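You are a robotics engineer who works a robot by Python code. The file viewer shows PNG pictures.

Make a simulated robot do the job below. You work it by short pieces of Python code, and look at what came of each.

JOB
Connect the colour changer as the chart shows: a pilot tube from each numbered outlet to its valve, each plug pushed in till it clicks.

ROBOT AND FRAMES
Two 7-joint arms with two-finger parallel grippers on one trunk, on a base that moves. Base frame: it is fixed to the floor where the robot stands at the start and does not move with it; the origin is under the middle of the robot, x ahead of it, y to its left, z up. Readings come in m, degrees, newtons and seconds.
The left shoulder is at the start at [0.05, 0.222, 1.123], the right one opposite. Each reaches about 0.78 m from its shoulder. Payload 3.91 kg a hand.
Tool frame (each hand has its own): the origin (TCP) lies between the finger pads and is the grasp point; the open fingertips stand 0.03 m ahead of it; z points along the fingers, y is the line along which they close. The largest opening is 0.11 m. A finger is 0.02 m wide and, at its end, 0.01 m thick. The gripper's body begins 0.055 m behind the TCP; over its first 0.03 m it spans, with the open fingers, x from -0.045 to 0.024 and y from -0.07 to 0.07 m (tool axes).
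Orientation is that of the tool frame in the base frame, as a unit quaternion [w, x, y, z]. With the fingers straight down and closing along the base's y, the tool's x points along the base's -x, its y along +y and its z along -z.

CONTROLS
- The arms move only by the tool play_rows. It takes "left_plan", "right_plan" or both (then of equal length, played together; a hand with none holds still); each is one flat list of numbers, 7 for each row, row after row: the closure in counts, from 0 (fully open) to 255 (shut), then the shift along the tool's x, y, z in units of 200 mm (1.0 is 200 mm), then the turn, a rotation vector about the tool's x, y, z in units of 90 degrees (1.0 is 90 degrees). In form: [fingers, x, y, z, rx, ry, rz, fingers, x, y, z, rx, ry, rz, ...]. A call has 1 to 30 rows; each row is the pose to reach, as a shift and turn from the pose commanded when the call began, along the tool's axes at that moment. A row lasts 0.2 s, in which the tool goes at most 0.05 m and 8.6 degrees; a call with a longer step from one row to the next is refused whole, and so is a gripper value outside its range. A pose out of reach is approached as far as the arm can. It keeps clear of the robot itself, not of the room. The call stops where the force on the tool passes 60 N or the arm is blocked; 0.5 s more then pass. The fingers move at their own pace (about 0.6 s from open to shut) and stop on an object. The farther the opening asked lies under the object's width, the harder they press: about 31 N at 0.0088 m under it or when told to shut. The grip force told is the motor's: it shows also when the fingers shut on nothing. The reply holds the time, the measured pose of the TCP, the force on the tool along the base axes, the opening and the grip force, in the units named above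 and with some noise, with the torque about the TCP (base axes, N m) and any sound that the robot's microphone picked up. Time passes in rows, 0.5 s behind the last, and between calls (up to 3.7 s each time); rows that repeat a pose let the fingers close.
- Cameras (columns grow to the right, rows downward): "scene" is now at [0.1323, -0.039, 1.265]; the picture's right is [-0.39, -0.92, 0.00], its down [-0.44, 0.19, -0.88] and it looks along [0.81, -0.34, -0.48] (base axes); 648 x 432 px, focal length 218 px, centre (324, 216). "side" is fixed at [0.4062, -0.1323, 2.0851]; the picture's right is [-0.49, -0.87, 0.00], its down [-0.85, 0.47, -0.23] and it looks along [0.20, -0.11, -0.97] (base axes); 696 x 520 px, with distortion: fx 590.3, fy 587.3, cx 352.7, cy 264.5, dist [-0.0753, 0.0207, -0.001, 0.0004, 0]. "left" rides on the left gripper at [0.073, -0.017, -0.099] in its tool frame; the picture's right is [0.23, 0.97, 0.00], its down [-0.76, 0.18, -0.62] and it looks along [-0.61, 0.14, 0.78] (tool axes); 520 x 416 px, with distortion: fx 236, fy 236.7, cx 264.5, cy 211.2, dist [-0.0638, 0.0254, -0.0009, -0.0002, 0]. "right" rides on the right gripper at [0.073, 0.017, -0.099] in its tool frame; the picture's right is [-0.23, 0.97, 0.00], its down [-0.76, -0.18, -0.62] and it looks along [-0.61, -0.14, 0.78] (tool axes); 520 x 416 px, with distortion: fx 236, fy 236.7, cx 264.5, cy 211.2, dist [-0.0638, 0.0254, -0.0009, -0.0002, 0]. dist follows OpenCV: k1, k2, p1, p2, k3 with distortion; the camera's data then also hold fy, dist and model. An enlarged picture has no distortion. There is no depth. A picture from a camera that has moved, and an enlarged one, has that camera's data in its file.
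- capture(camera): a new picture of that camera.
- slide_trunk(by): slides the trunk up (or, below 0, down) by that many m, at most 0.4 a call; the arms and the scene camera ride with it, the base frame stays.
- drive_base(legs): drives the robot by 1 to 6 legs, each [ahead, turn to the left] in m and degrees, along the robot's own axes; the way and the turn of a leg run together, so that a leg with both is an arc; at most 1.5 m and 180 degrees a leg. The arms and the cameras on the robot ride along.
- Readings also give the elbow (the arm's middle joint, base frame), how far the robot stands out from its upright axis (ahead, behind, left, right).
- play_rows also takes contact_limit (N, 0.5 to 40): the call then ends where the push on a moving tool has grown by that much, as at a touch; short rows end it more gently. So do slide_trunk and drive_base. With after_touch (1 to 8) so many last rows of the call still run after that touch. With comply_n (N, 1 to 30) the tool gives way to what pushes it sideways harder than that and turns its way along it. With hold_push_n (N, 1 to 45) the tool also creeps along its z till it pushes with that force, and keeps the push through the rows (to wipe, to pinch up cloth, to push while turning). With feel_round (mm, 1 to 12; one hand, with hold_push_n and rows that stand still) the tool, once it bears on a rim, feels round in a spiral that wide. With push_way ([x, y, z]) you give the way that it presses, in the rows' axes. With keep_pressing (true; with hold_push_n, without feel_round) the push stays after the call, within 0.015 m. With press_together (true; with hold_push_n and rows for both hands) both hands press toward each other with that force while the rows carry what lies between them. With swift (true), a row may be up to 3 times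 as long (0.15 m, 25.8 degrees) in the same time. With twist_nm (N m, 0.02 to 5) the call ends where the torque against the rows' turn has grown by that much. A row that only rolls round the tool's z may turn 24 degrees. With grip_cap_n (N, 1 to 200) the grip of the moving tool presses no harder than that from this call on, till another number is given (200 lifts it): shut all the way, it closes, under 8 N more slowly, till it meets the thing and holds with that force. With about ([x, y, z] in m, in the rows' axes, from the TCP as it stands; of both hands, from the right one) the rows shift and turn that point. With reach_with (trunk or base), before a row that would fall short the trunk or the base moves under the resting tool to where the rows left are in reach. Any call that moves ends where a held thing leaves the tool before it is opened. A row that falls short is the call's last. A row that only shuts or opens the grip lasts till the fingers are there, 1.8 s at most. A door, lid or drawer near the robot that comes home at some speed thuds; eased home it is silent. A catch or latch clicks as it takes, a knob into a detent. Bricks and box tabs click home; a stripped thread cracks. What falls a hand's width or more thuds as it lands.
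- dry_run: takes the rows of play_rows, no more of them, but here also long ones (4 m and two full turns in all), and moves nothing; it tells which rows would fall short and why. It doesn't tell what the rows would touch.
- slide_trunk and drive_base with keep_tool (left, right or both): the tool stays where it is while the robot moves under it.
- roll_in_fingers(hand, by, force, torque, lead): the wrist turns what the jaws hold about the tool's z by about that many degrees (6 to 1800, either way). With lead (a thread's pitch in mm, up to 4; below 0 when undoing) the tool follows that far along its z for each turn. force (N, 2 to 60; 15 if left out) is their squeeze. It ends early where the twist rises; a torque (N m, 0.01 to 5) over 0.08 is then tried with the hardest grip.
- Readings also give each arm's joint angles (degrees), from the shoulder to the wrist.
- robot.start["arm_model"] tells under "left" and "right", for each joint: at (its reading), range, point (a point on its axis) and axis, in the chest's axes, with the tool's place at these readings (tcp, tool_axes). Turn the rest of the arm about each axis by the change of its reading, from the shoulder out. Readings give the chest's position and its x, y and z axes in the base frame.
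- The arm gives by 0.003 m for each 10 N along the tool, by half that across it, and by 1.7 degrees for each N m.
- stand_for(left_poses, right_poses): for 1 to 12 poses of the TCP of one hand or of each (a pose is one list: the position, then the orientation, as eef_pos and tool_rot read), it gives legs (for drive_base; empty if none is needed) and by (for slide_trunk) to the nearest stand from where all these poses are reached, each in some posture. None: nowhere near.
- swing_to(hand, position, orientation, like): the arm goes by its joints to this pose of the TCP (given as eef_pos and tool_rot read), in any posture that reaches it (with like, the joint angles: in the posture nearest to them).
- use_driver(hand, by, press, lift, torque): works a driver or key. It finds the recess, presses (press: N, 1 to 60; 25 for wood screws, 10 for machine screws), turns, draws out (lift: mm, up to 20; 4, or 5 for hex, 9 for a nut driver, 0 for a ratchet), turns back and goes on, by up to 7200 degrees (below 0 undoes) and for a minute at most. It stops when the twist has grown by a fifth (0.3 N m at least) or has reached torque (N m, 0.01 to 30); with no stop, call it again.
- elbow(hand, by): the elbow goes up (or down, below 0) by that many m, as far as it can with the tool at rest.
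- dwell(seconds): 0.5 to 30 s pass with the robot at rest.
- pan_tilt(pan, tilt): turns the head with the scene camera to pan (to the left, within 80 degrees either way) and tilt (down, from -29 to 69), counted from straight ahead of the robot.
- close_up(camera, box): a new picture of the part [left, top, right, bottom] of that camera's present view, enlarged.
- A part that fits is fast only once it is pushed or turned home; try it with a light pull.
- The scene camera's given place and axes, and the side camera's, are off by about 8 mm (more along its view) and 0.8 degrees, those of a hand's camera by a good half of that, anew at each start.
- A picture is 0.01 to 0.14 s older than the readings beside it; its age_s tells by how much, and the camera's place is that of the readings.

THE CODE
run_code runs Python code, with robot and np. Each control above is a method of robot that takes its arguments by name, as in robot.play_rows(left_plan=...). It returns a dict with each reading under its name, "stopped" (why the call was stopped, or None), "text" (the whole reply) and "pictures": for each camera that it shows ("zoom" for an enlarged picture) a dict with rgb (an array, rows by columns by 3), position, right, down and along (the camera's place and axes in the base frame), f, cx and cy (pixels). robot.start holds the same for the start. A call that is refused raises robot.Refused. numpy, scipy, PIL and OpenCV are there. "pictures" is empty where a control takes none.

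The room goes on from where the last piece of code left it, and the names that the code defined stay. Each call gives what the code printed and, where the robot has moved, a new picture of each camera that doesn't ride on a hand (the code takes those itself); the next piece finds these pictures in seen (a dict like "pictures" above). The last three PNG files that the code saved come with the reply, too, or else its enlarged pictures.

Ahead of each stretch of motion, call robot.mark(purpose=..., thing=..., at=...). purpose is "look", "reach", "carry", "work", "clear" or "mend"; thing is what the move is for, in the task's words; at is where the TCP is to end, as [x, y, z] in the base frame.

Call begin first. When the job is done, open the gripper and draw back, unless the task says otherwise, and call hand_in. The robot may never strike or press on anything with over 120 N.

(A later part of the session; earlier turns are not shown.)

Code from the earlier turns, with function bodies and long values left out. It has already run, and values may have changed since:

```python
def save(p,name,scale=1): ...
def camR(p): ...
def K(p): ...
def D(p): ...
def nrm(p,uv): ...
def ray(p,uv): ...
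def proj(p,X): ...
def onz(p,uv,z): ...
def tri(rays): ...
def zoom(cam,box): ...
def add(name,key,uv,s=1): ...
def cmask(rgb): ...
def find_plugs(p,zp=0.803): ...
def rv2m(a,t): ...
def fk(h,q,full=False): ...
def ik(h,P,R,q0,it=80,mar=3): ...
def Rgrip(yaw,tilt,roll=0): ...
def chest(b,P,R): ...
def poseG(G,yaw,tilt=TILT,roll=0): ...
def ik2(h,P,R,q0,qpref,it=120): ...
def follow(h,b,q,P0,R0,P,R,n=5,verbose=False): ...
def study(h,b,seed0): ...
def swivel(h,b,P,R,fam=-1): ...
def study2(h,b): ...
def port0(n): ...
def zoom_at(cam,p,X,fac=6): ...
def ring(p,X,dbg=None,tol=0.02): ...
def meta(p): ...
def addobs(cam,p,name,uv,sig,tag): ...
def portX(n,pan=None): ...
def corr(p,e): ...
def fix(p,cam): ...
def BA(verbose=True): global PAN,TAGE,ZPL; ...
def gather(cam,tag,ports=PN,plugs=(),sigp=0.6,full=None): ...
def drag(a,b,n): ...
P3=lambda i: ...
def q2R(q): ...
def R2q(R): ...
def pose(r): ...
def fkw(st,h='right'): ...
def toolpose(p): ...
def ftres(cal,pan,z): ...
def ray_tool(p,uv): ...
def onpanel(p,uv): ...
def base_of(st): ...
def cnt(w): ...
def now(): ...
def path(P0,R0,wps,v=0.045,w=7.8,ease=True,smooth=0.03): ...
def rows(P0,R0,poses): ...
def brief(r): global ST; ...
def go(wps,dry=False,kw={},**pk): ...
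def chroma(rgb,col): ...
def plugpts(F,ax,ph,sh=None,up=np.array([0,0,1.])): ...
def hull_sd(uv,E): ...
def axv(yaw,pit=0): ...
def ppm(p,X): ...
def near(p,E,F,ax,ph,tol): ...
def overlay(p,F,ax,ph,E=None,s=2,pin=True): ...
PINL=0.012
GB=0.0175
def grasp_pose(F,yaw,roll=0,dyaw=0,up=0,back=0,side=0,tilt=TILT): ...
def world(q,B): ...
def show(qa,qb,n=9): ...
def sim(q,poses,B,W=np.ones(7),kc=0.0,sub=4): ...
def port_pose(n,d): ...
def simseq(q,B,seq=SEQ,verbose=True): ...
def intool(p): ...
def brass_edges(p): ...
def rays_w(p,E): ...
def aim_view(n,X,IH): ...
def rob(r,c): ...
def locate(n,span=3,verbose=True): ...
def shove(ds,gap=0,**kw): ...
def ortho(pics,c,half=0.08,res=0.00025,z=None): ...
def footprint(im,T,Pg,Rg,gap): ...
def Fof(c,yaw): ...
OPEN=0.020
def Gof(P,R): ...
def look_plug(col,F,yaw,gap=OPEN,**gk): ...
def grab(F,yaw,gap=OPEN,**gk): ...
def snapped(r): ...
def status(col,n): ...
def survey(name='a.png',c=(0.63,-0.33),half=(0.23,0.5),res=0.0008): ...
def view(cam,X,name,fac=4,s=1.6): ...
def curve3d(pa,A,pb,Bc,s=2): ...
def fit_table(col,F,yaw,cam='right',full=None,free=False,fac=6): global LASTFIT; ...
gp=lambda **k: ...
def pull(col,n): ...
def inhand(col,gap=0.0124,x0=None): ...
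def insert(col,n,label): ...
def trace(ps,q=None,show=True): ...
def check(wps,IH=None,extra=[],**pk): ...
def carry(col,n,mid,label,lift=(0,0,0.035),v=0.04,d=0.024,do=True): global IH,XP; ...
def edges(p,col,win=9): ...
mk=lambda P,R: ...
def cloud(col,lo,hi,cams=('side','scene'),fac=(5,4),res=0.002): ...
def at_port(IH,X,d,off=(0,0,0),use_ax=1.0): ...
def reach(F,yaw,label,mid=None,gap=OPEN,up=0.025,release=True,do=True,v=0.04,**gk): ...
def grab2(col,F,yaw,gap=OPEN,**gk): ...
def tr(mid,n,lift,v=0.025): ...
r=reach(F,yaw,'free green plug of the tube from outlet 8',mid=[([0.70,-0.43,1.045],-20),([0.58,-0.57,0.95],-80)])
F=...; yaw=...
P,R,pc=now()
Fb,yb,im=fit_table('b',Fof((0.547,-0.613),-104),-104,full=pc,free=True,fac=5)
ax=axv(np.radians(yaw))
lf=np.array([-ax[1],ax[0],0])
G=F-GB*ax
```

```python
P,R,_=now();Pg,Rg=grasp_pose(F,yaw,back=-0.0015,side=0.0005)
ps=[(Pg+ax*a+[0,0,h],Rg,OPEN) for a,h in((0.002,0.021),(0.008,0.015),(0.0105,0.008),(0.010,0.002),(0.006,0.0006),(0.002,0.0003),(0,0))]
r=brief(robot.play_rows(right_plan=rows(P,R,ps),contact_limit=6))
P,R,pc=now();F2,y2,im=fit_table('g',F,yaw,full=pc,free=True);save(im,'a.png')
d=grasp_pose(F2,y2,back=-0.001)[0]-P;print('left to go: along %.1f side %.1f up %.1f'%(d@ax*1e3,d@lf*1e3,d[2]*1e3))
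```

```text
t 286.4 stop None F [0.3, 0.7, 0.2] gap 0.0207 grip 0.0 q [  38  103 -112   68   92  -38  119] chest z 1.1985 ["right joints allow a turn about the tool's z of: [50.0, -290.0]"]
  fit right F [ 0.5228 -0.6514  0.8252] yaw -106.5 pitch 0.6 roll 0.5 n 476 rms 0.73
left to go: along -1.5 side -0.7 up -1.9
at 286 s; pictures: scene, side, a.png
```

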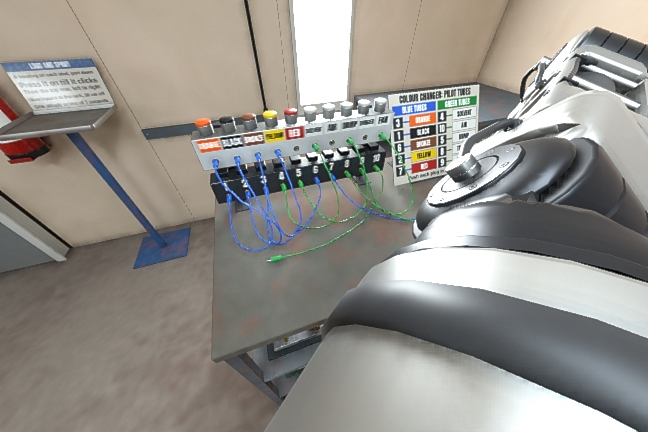

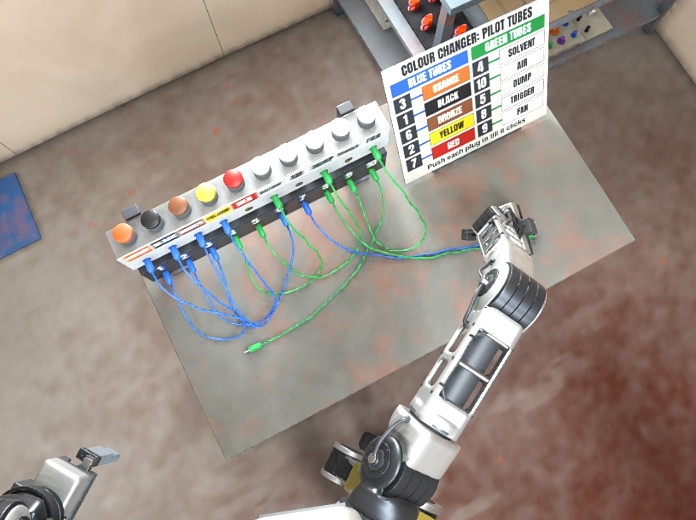

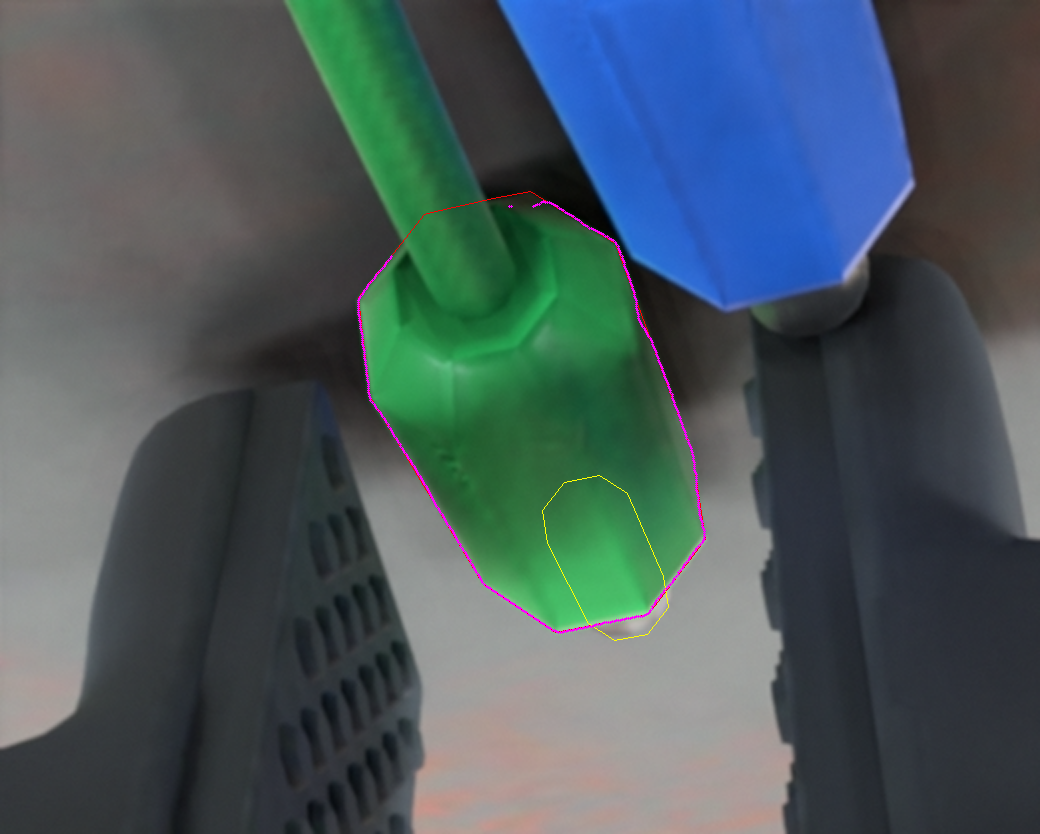

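```python
F,yaw=F2,y2;P,R,_=now();dd=-0.0012*ax-0.0005*lf+[0,0,-0.0016]
r=brief(robot.play_rows(right_plan=rows(P,R,[(P+dd,R,OPEN),(P+dd,R,0)])))
I0=inhand('g');save(I0['im'],'c.png')
mid=[([0.555,-0.555,0.87],-85),([0.605,-0.43,0.935],-45),([0.70,-0.355,1.01],-10),([0.755,-0.346,1.01],-2)]
tr(mid,'V9',(-0.003,0.002,0.024),v=0.025)
```

```text
t 287.1 stop None F [-0.7, 0.1, 2.9] gap 0.0115 grip 31.4 q [  38  103 -112   68   91  -38  120] chest z 1.1977 ["right joints allow a turn about the tool's z of: [50.0, -290.0]"]
  in hand: fwd/side/up mm [-2.   -0.17 -1.08] yaw/pitch/roll [0.5 0.3 0.2] score 231 rms 1.48
  check rows 21 clear [198 200 201 202 200 195 191 188 185 183 182 170 155 137 119 101  83  59  35  19  11] zmin 0.843 elbow zmin 1.24 q end [-34 144 -54  89  66  24 101] max step 15 | every row is in reach
    q6 [-39, -40, -40, -40, -40, -41, -41, -41, -40, -39, -38, -35, -32, -27, -22, -15, -4, 8, 15, 18, 19] q5 [91, 88, 80, 72, 65, 59, 54, 50, 47, 45, 43, 44, 47, 51, 56, 63, 73, 76, 72, 69, 68]
at 287 s; pictures: scene, side, c.png
```

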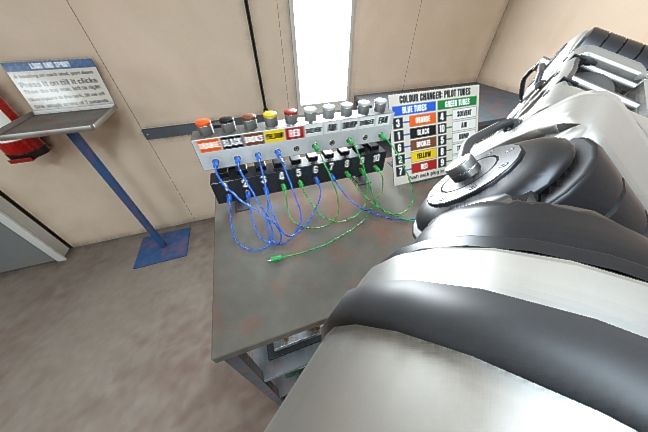

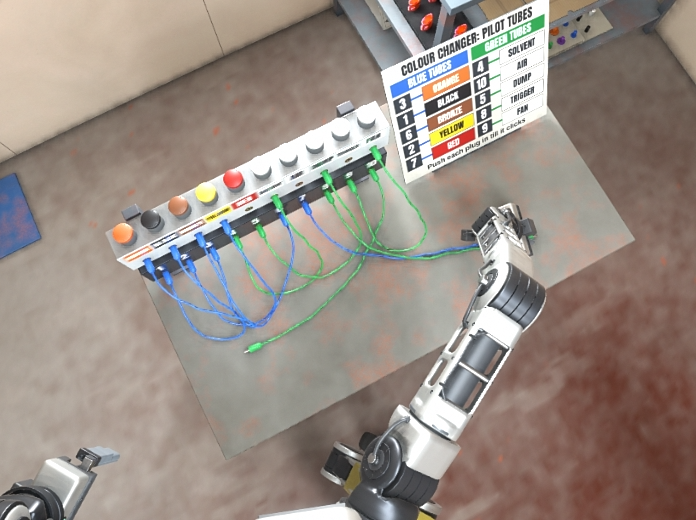

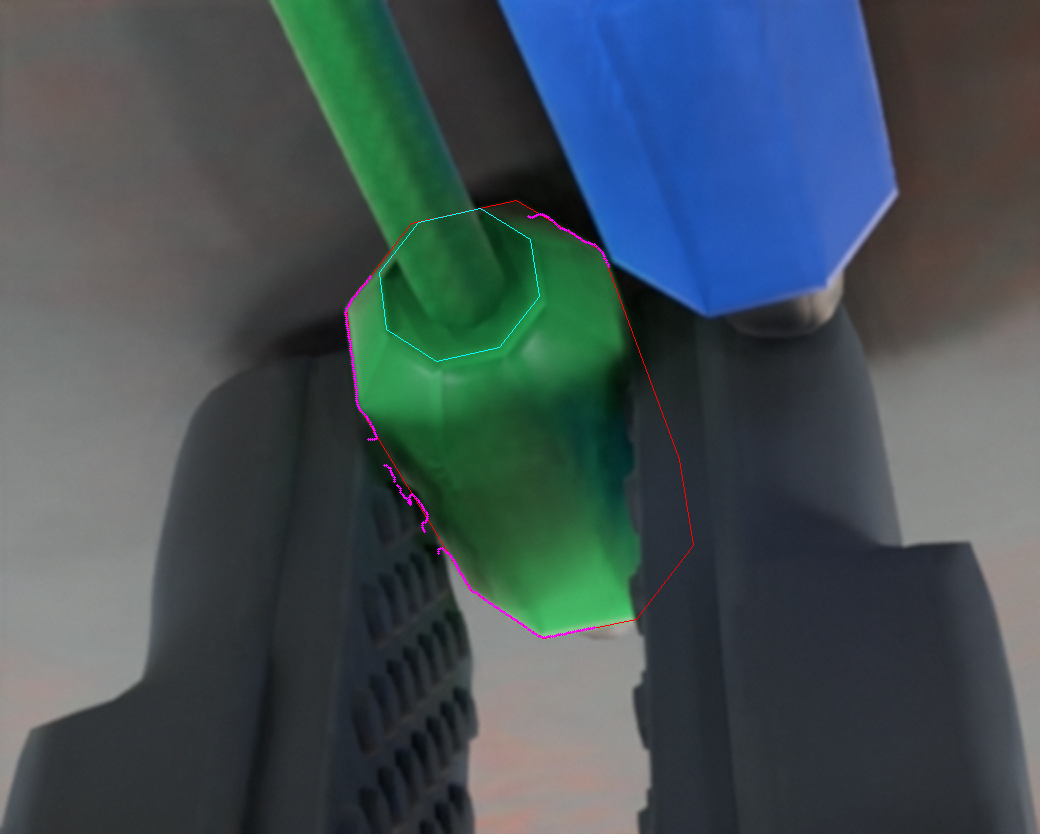

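```python
ms={'a':[([0.575,-0.565,0.875],-97),([0.655,-0.43,0.975],-65),([0.715,-0.355,1.015],-25),([0.755,-0.346,1.01],-5)],
    'b':[([0.59,-0.59,0.88],-85),([0.665,-0.46,0.985],-45),([0.72,-0.36,1.02],-15),([0.755,-0.346,1.01],-3)],
    'c':[([0.565,-0.57,0.875],-75),([0.635,-0.44,0.96],-25),([0.71,-0.36,1.012],-3),([0.755,-0.346,1.01],-1)],
    'd':[([0.57,-0.555,0.875],-100),([0.635,-0.41,0.96],-75),([0.71,-0.345,1.012],-35),([0.755,-0.343,1.01],-8)]}
for k,m in ms.items(): print(k);tr(m,'V9',(-0.003,0.002,0.024),v=0.025)
```

```text
a
  check rows 23 clear [198 198 190 181 172 165 161 153 145 137 129 122 115 109 105 100  90  79  64  48  32  19  11] zmin 0.843 elbow zmin 1.24 q end [ 39 109 -58  89  90 -42  28] max step 14 | every row is in reach
    q6 [-39, -40, -43, -45, -48, -50, -52, -54, -55, -57, -58, -60, -61, -59, -57, -54, -51, -47, -43, -39, -36, -36, -37] q5 [91, 88, 84, 80, 77, 74, 71, 69, 67, 66, 66, 65, 66, 65, 65, 65, 66, 68, 71, 76, 83, 87, 89]
b
  check rows 21 clear [198 198 190 182 169 158 151 145 139 134 129 124 118 108  97  84  72  56  34  19  11] zmin 0.843 elbow zmin 1.24 q end [ 34 110 -55  89  92 -40  27] max step 14 | every row is in reach
    q6 [-39, -40, -40, -40, -40, -40, -41, -41, -41, -40, -40, -39, -38, -37, -36, -35, -34, -33, -32, -33, -35] q5 [91, 88, 83, 78, 74, 71, 68, 66, 65, 64, 65, 66, 68, 69, 71, 73, 77, 81, 88, 91, 91]
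c
  check rows 21 clear [198 200 202 204 198 193 188 184 180 176 167 157 143 127 110  95  79  59  35  19  11] zmin 0.843 elbow zmin 1.24 q end [-29 141 -51  89  53  19 109] max step 8 | every row is in reach
    q6 [-39, -40, -38, -36, -34, -33, -32, -30, -28, -25, -22, -18, -13, -9, -5, 0, 5, 8, 11, 13, 14] q5 [91, 88, 80, 72, 65, 58, 53, 49, 46, 45, 44, 44, 46, 48, 50, 52, 52, 52, 52, 53, 53]
d
  check rows 24 clear [198 198 191 183 174 166 163 160 155 148 141 135 128 120 112 105  98  86  74  59  45  32  19  11] zmin 0.843 elbow zmin 1.24 q end [ 41 109 -59  89  89 -42  28] max step 14 | every row is in reach
    q6 [-39, -40, -43, -46, -50, -53, -55, -57, -60, -62, -64, -67, -69, -69, -67, -64, -62, -59, -54, -48, -43, -39, -38, -38] q5 [91, 88, 84, 80, 77, 75, 72, 70, 68, 67, 66, 66, 65, 65, 64, 63, 64, 65, 66, 69, 73, 79, 85, 89]
at 287 s; pictures: scene, side
```

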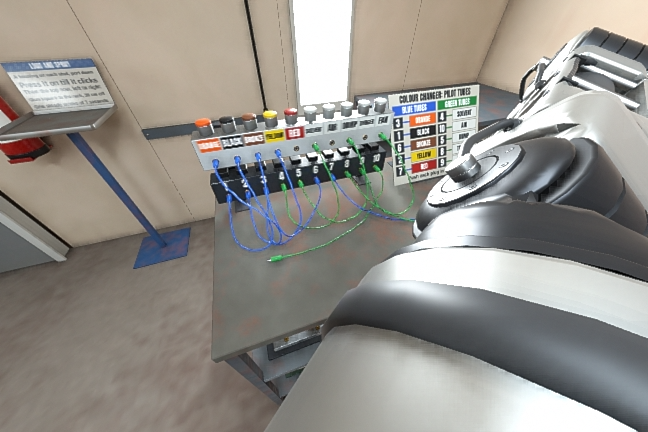

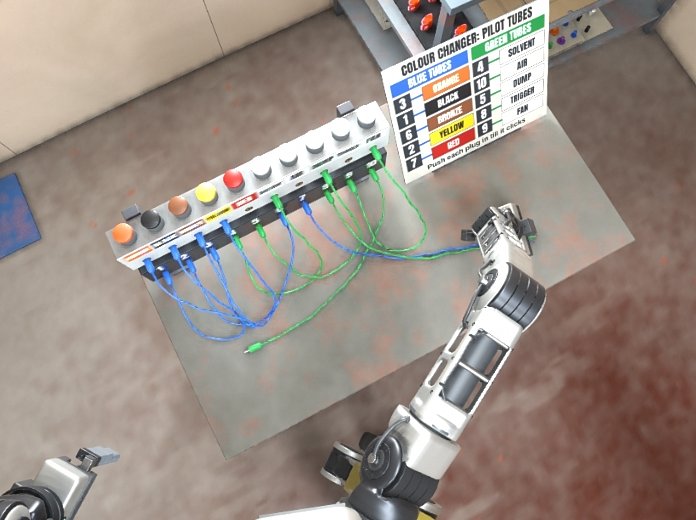

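```python
ok=carry('g','V9',ms['a'],'green tube from outlet 8 to the TRIGGER valve',lift=(-0.001,0.0,0.024),v=0.025)
```

```text
in hand: fwd/side/up mm [-2.02 -0.17 -1.07] yaw/pitch/roll [0.4 0.3 0.3] score 231 rms 1.41
  check rows 23 clear [197 197 189 180 171 165 161 153 145 137 129 122 115 109 105 100  90  79  64  48  32  19  11] zmin 0.843 elbow zmin 1.24 q end [ 39 109 -58  89  90 -42  28] max step 14 | every row is in reach
t 292.2 stop None F [0.1, 0.1, 0.2] gap 0.0115 grip 30.8 q [ 40 115 -63  97  89 -38  32] chest z 1.1975 ["right joints allow a turn about the tool's z of: [140.0, -200.0]"]
   rows 23 err mm [-1.6  1.2 -1.3] deg [-0.02  0.09  0.01]
  in hand: fwd/side/up mm [-1.81 -0.18 -1.37] yaw/pitch/roll [0.2 0.6 0.3] score 277 rms 0.73
  port V9 offset mm [ 0.37 -1.3  -0.13] pts [('V6', 298, 0.12), ('V7', 396, 0.03), ('V8', 261, 0.09), ('V9', 147, 0.07), ('V10', 237, 0.09)]
  tip to port: along -15.90 lat 1.43 up -1.74 mm; axis yaw -0.7 pitch -0.0
at 292 s; pictures: scene, side, c.png, a.png, b.png
```

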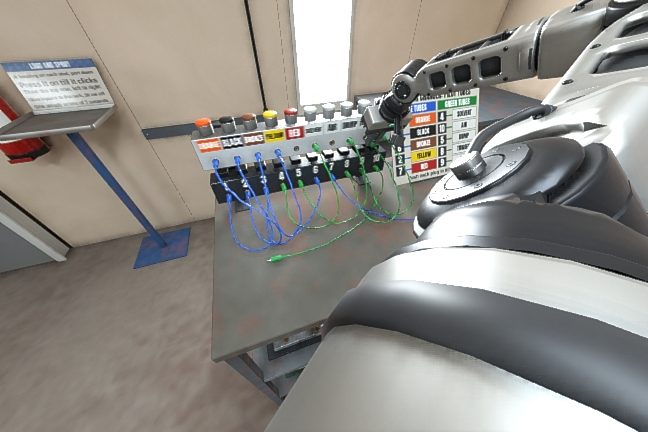

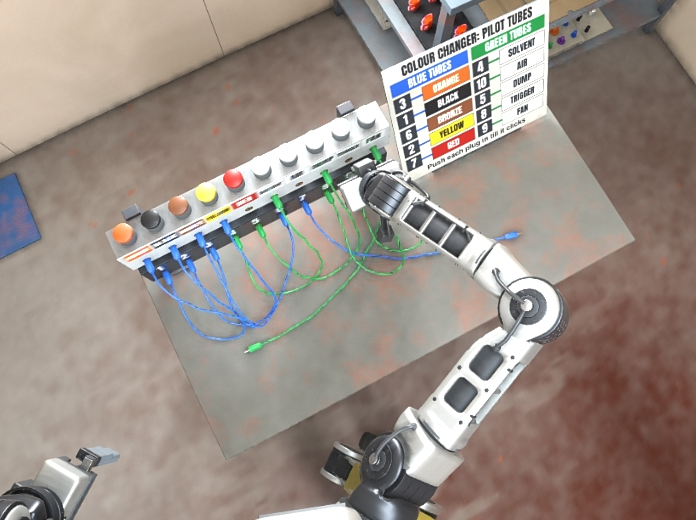

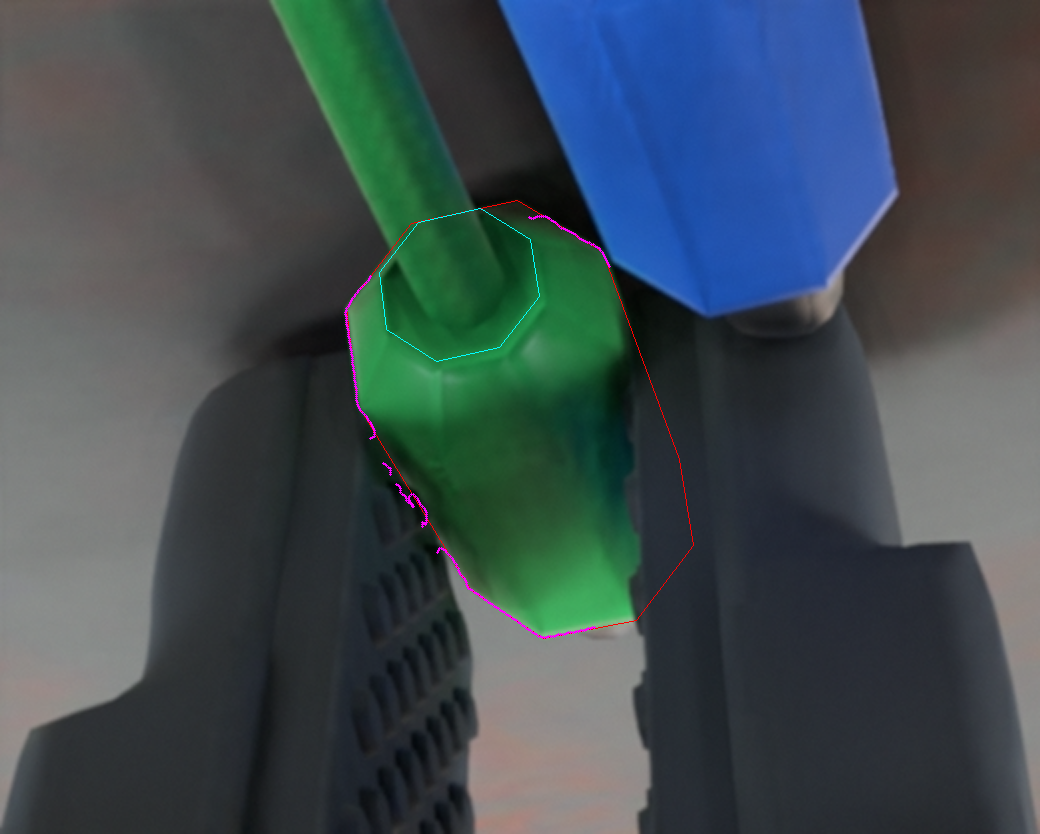

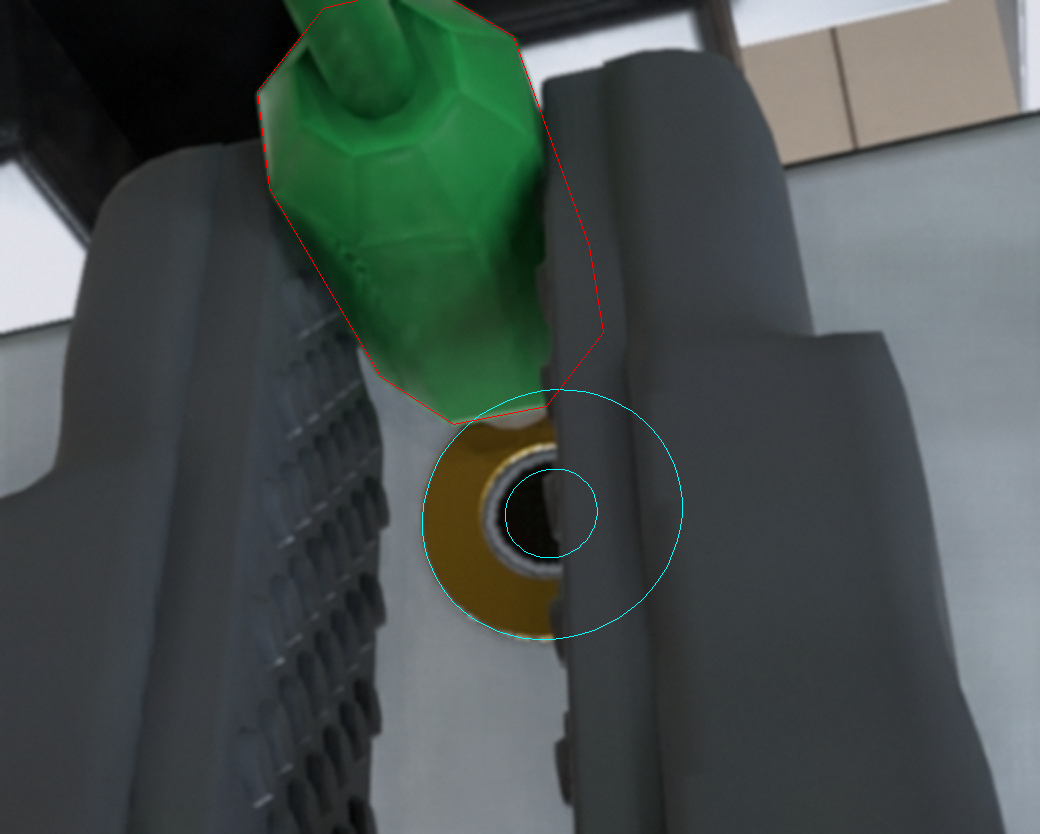

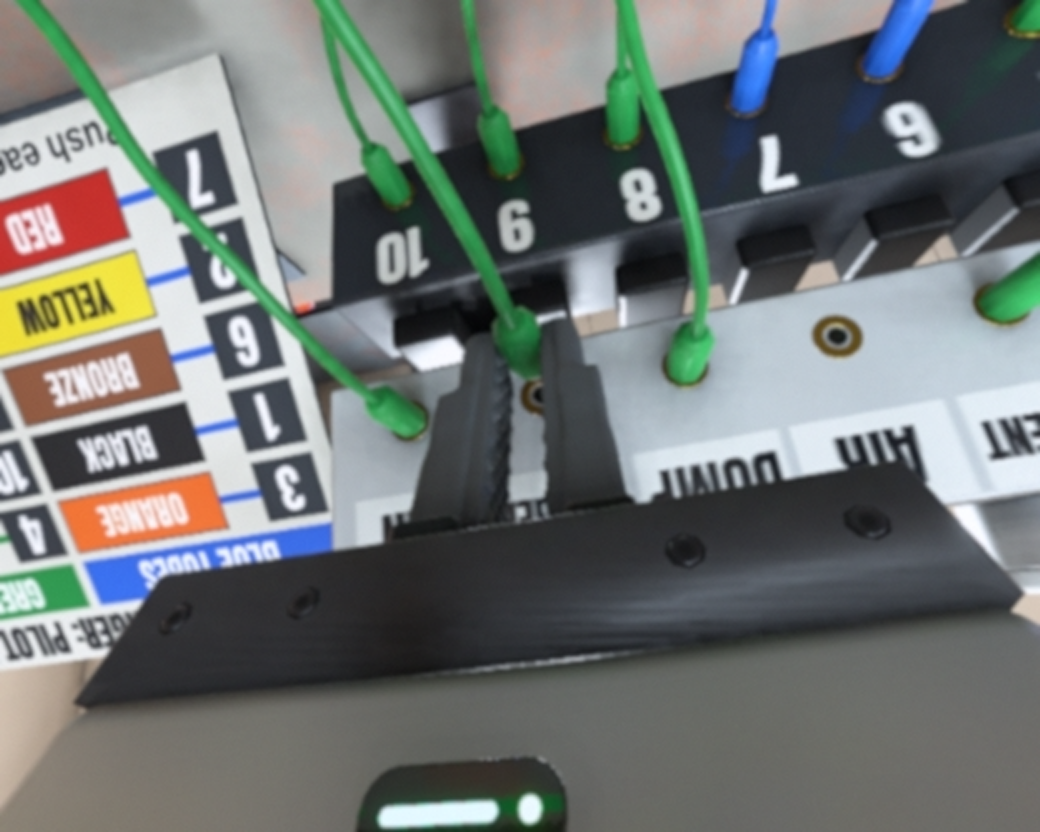

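```python
r=insert('g','V9','green plug into the TRIGGER valve')
if snapped(r): r=pull('g','V9')
survey('b.png');view('scene',[0.66,-0.34,0.87],'c.png',3.5);
```

```text
t 295.2 stop stopped in row 11 (right hand): the force on the tool changed by as much as was asked; the commanded pose now lies on the row's line, as far along as the tool got F [-6.1, 2.9, 1.8] gap 0.0115 grip 31.0 q [ 40 109 -59  89  92 -42  25] chest z 1.1958 ["right joints allow a turn about the tool's z of: [140.0, -190.0]", 'heard: snap', "stopped in row 11 (right hand): the force on the tool changed by as much as was asked; the commanded pose now lies on the row's line, as far along as the tool got"]
  in hand: fwd/side/up mm [-1.44 -0.24 -1.47] yaw/pitch/roll [0.4 0.5 0.9] score 266 rms 1.60
  tip to port: along 11.83 lat 0.23 up 0.15 mm; axis yaw 0.4 pitch -0.7
t 296.1 stop None F [6.3, -1.7, -1.8] gap 0.0115 grip 30.5 q [ 40 110 -59  90  91 -41  26] chest z 1.1985 ['right_mean force: [4.8, -1.49, -1.17]', "right joints allow a turn about the tool's z of: [140.0, -190.0]"]
  in hand: fwd/side/up mm [-1.62 -0.22 -1.36] yaw/pitch/roll [0.3 0.4 0.8] score 266 rms 1.79
  tip to port: along 11.58 lat 0.25 up 0.35 mm; axis yaw 0.2 pitch -0.0
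   g [ 0.606 -0.   ] yaw 84 area 452
   b [ 0.55 -0.61] yaw -103 area 424
at 296 s; pictures: scene, side, a.png, b.png, c.png
```

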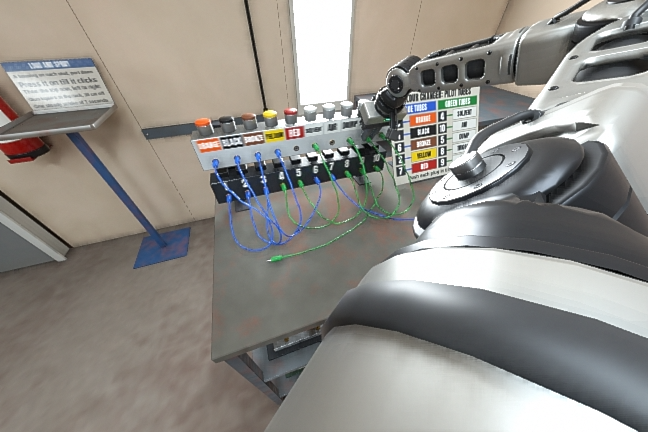

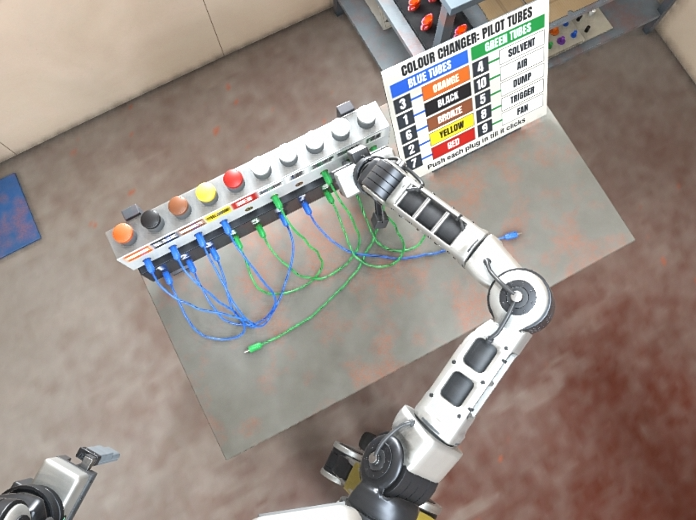

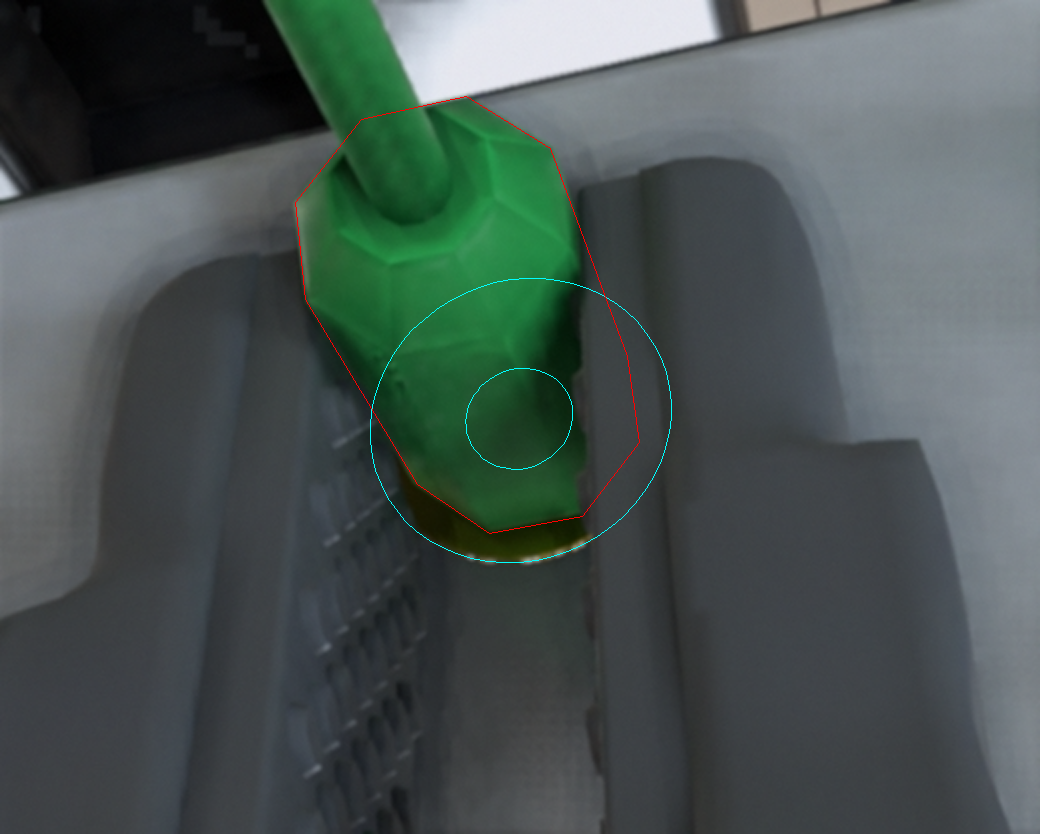

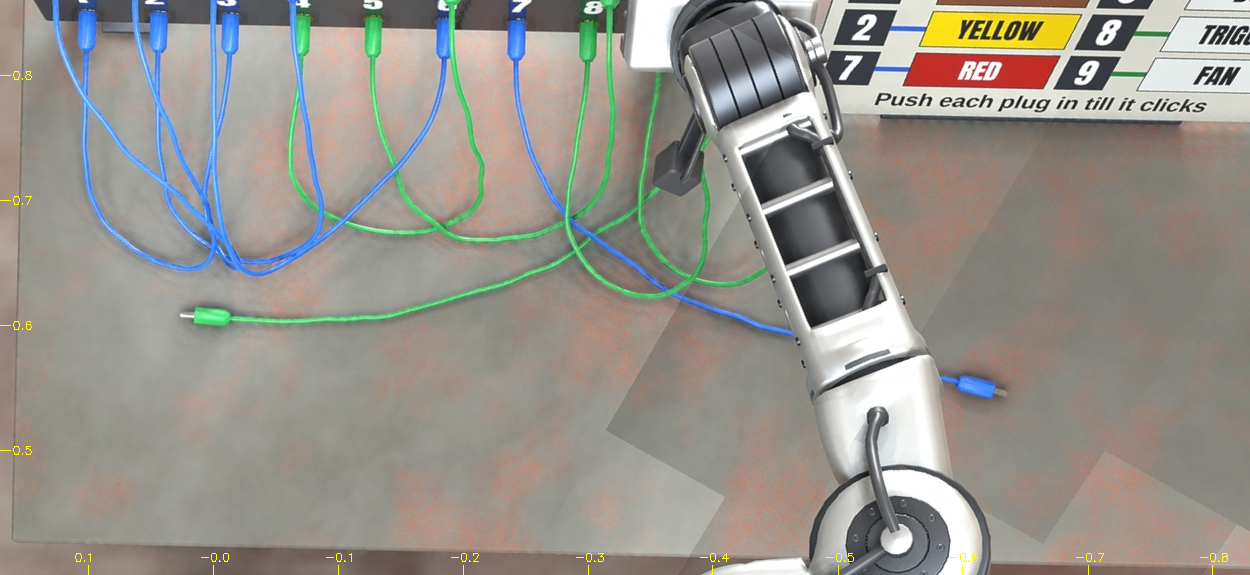

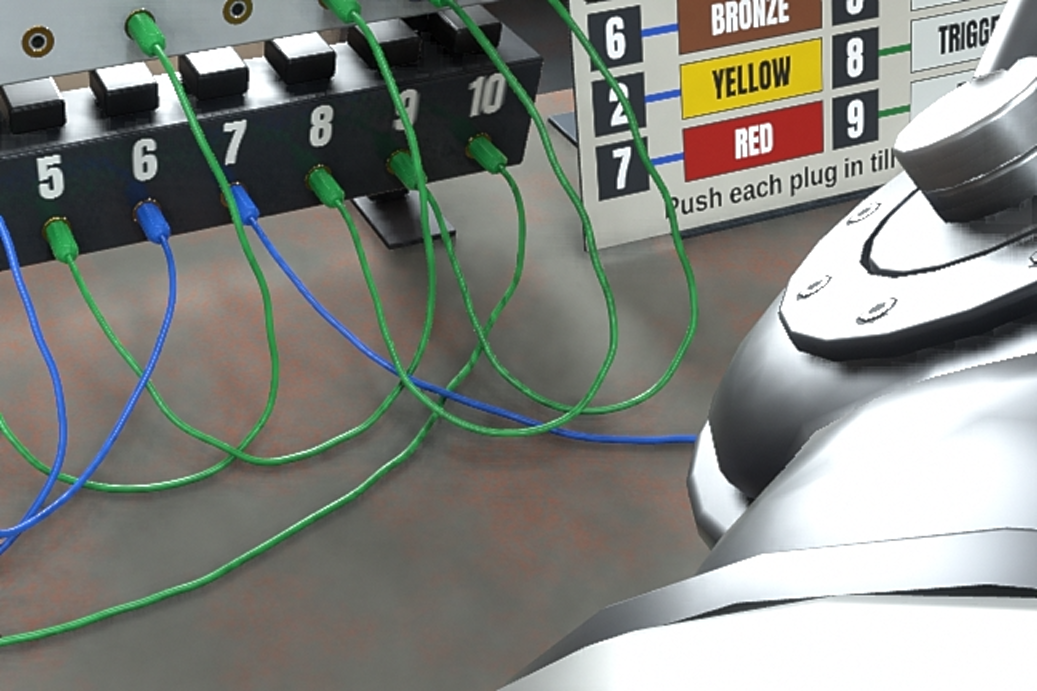

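```python
F,yaw,im=fit_table('b',Fof((0.55,-0.61),-103),-103,cam='side')
r=reach(F,yaw,'free blue plug of the tube from outlet 7',mid=[([0.70,-0.39,1.05],-20),([0.595,-0.54,0.955],-78)])
if r:
    F,yaw=look_plug('b',F,yaw);view('side',[0.68,-0.33,0.86],'c.png',3.5)
```

```text
fit side F [ 0.5466 -0.6223  0.8249] yaw -104.5 pitch 0.0 roll -0.0 n 181 rms 0.50
  check rows 17 clear [  9  25  50  76  95 106 117 129 136 142 150 158 166 175 177 177 177] zmin 0.845 elbow zmin 1.23 q end [  42  103 -109   73   83  -44  124] max step 11 | every row is in reach
t 297.6 stop None F [0.3, 0.6, 0.4] gap 0.0207 grip 0.1 q [ 40 110 -59  90  91 -41  26] chest z 1.1978 ['right_mean force: [-0.02, 0.04, 0.26]', "right joints allow a turn about the tool's z of: [140.0, -190.0]"]
t 301.4 stop None F [0.1, 0.2, 1.0] gap 0.0207 grip 0.0 q [  40  108 -104   77   82  -47  123] chest z 1.1978 ["right joints allow a turn about the tool's z of: [50.0, -290.0]"]
   err mm [-4.4 -0.5  2. ] [ 0.13  0.01 -0.04] elbow [0.4048, -0.4089, 1.2545]
  fit right F [ 0.5449 -0.6237  0.8255] yaw -104.6 pitch -0.2 roll -0.2 n 504 rms 0.36
at 301 s; pictures: scene, side, a.png, b.png, c.png
```

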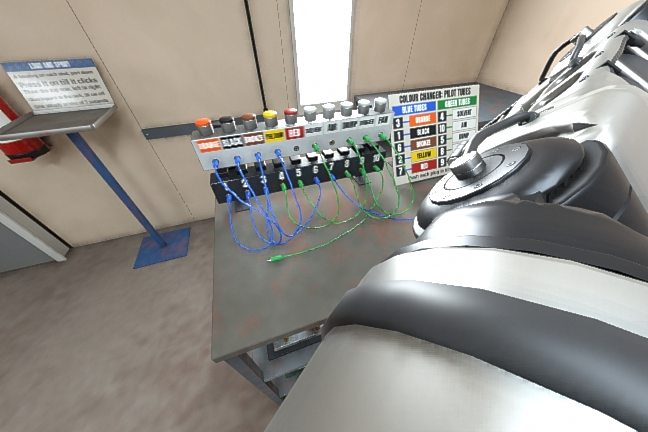

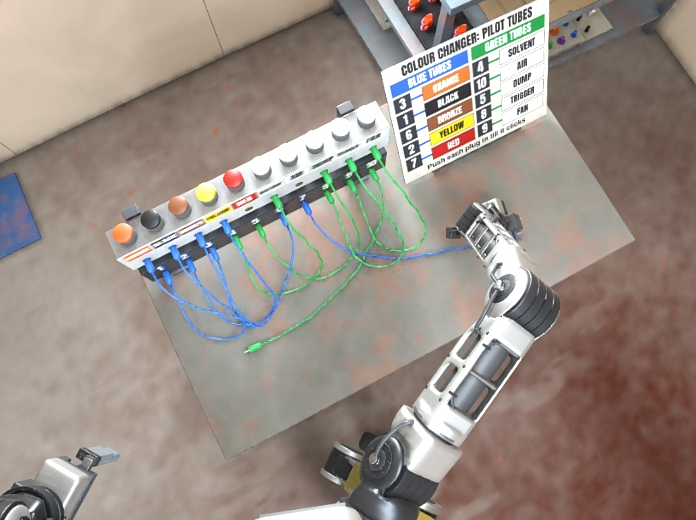

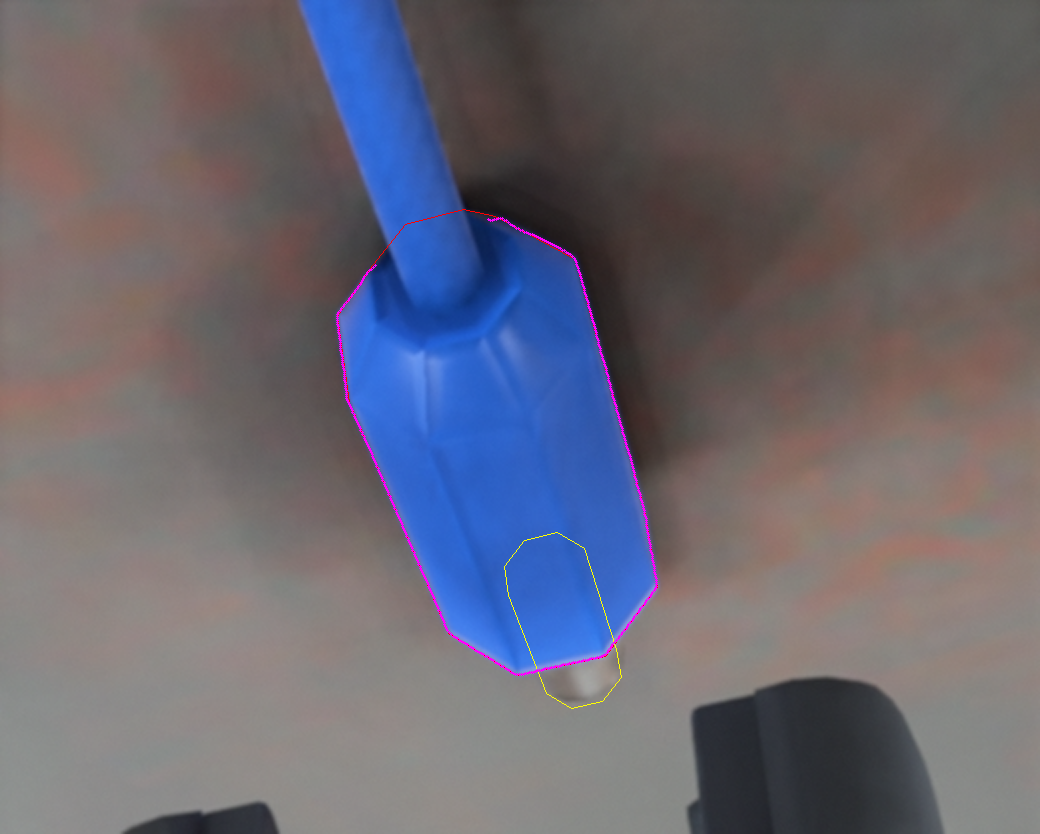

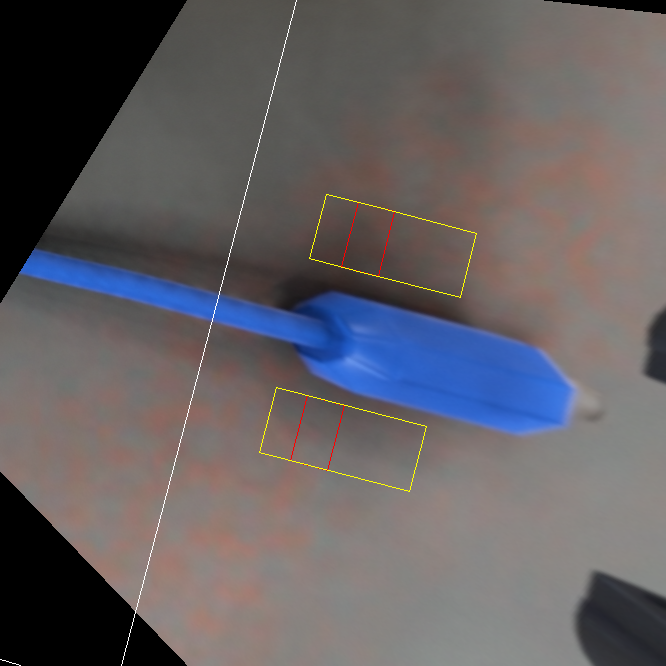

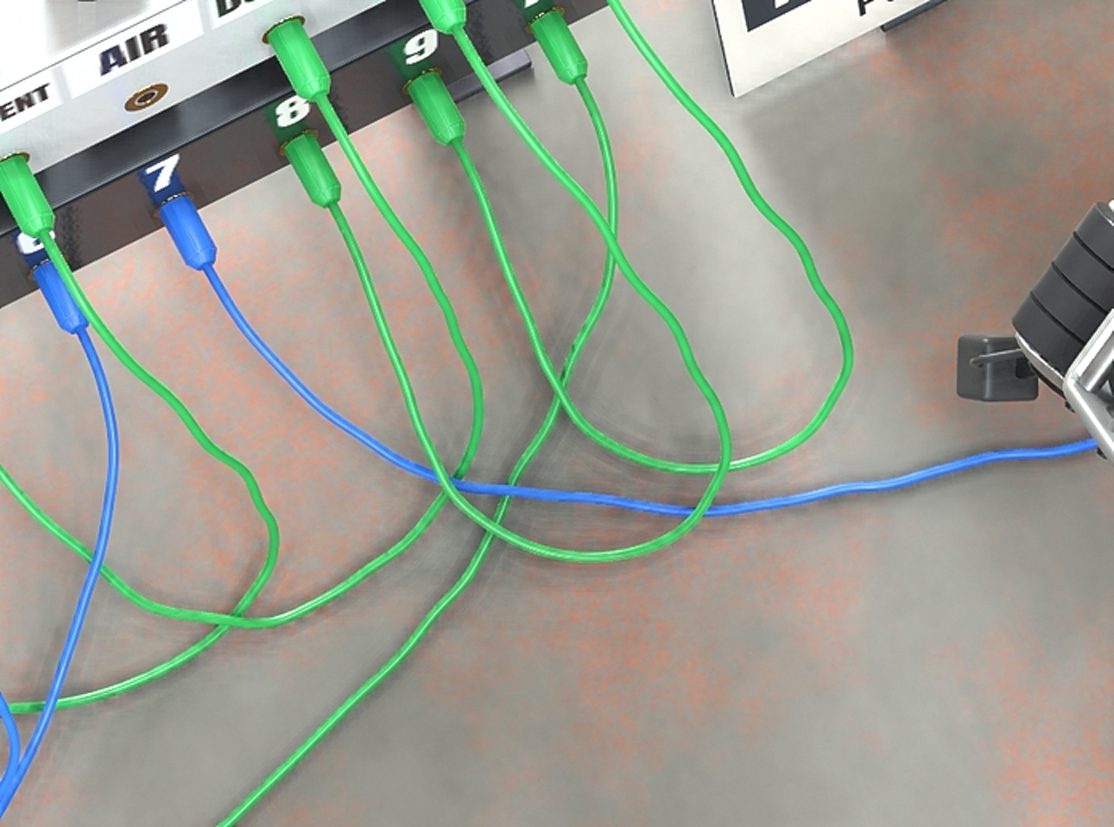

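```python
r=grab2('b',F,yaw,back=-0.0012)
if r:
    I0=inhand('b');save(I0['im'],'c.png')
    ms={'a':[([0.535,-0.47,0.85],-108),([0.545,-0.33,0.875],-100),([0.62,-0.20,0.965],-65),([0.71,-0.135,1.015],-22),([0.758,-0.128,1.01],-4)],
        'b':[([0.535,-0.47,0.85],-100),([0.55,-0.33,0.875],-82),([0.625,-0.20,0.965],-50),([0.71,-0.135,1.015],-18),([0.758,-0.128,1.01],-3)],
        'c':[([0.53,-0.47,0.85],-85),([0.54,-0.33,0.875],-50),([0.62,-0.20,0.965],-20),([0.71,-0.135,1.015],-5),([0.758,-0.128,1.01],-1)]}
    for k,m in ms.items(): print(k);tr(m,'V5',(0,0.012,0.018),v=0.03)
```

```text
t 302.7 stop None F [-0.4, -0.4, -0.6] gap 0.0207 grip 0.1 q [  40  104 -108   73   84  -44  124] chest z 1.1978 ["right joints allow a turn about the tool's z of: [50.0, -290.0]"]
  fit right F [ 0.5463 -0.6247  0.8248] yaw -104.4 pitch 1.4 roll -0.0 n 464 rms 0.61
  left to go: along 2.7 side 0.1 up -0.8 mm, yaw 0.3
t 303.4 stop None F [-0.2, -0.5, -0.6] gap 0.0115 grip 31.8 q [  40  103 -108   72   85  -43  123] chest z 1.1978 ["right joints allow a turn about the tool's z of: [50.0, -290.0]"]
  in hand: fwd/side/up mm [-2.65 -0.1  -0.27] yaw/pitch/roll [0.2 1.3 1.1] score 216 rms 0.99
a
  check rows 27 clear [181 182 184 186 189 191 192 193 194 195 196 193 188 179 170 162 154 145 136 125 111  95  77  57  36  20  11] zmin 0.838 elbow zmin 1.17 q end [ 55  80 -52 101  56 -75  58] max step 10 | every row is in reach
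    q6 [-44, -47, -50, -54, -58, -62, -67, -71, -75, -80, -85, -90, -94, -98, -102, -106, -109, -109, -107, -104, -101, -98, -93, -86, -79, -76, -75] q5 [82, 80, 75, 73, 70, 69, 67, 66, 65, 65, 64, 64, 63, 62, 61, 60, 59, 57, 55, 53, 52, 52, 52, 53, 55, 56, 56]
b
  check rows 25 clear [181 182 187 192 197 202 206 209 211 210 208 201 192 184 176 168 161 146 128 107  86  62  38  20  11] zmin 0.838 elbow zmin 1.17 q end [ 54  80 -50 101  56 -76  58] max step 10 | every row is in reach
    q6 [-44, -46, -49, -52, -56, -59, -63, -67, -71, -75, -80, -84, -87, -91, -94, -97, -100, -99, -97, -94, -91, -85, -78, -75, -75] q5 [82, 79, 74, 69, 66, 63, 60, 58, 56, 54, 53, 53, 53, 53, 53, 53, 53, 53, 52, 52, 53, 53, 55, 56, 56]
c
  check rows 24 clear [181 184 195 207 217 223 227 230 234 239 241 231 219 207 192 178 160 138 116  93  68  40  20  11] zmin 0.838 elbow zmin 1.16 q end [ 48  79 -43 101  55 -77  57] max step 9 | every row is in reach
    q6 [-44, -46, -46, -48, -50, -53, -55, -58, -60, -63, -65, -66, -67, -68, -69, -70, -71, -72, -74, -75, -76, -75, -75, -76] q5 [82, 78, 70, 62, 56, 50, 43, 38, 32, 28, 26, 28, 31, 34, 38, 43, 47, 50, 53, 56, 56, 56, 56, 56]
at 303 s; pictures: scene, side, a.png, c.png
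```

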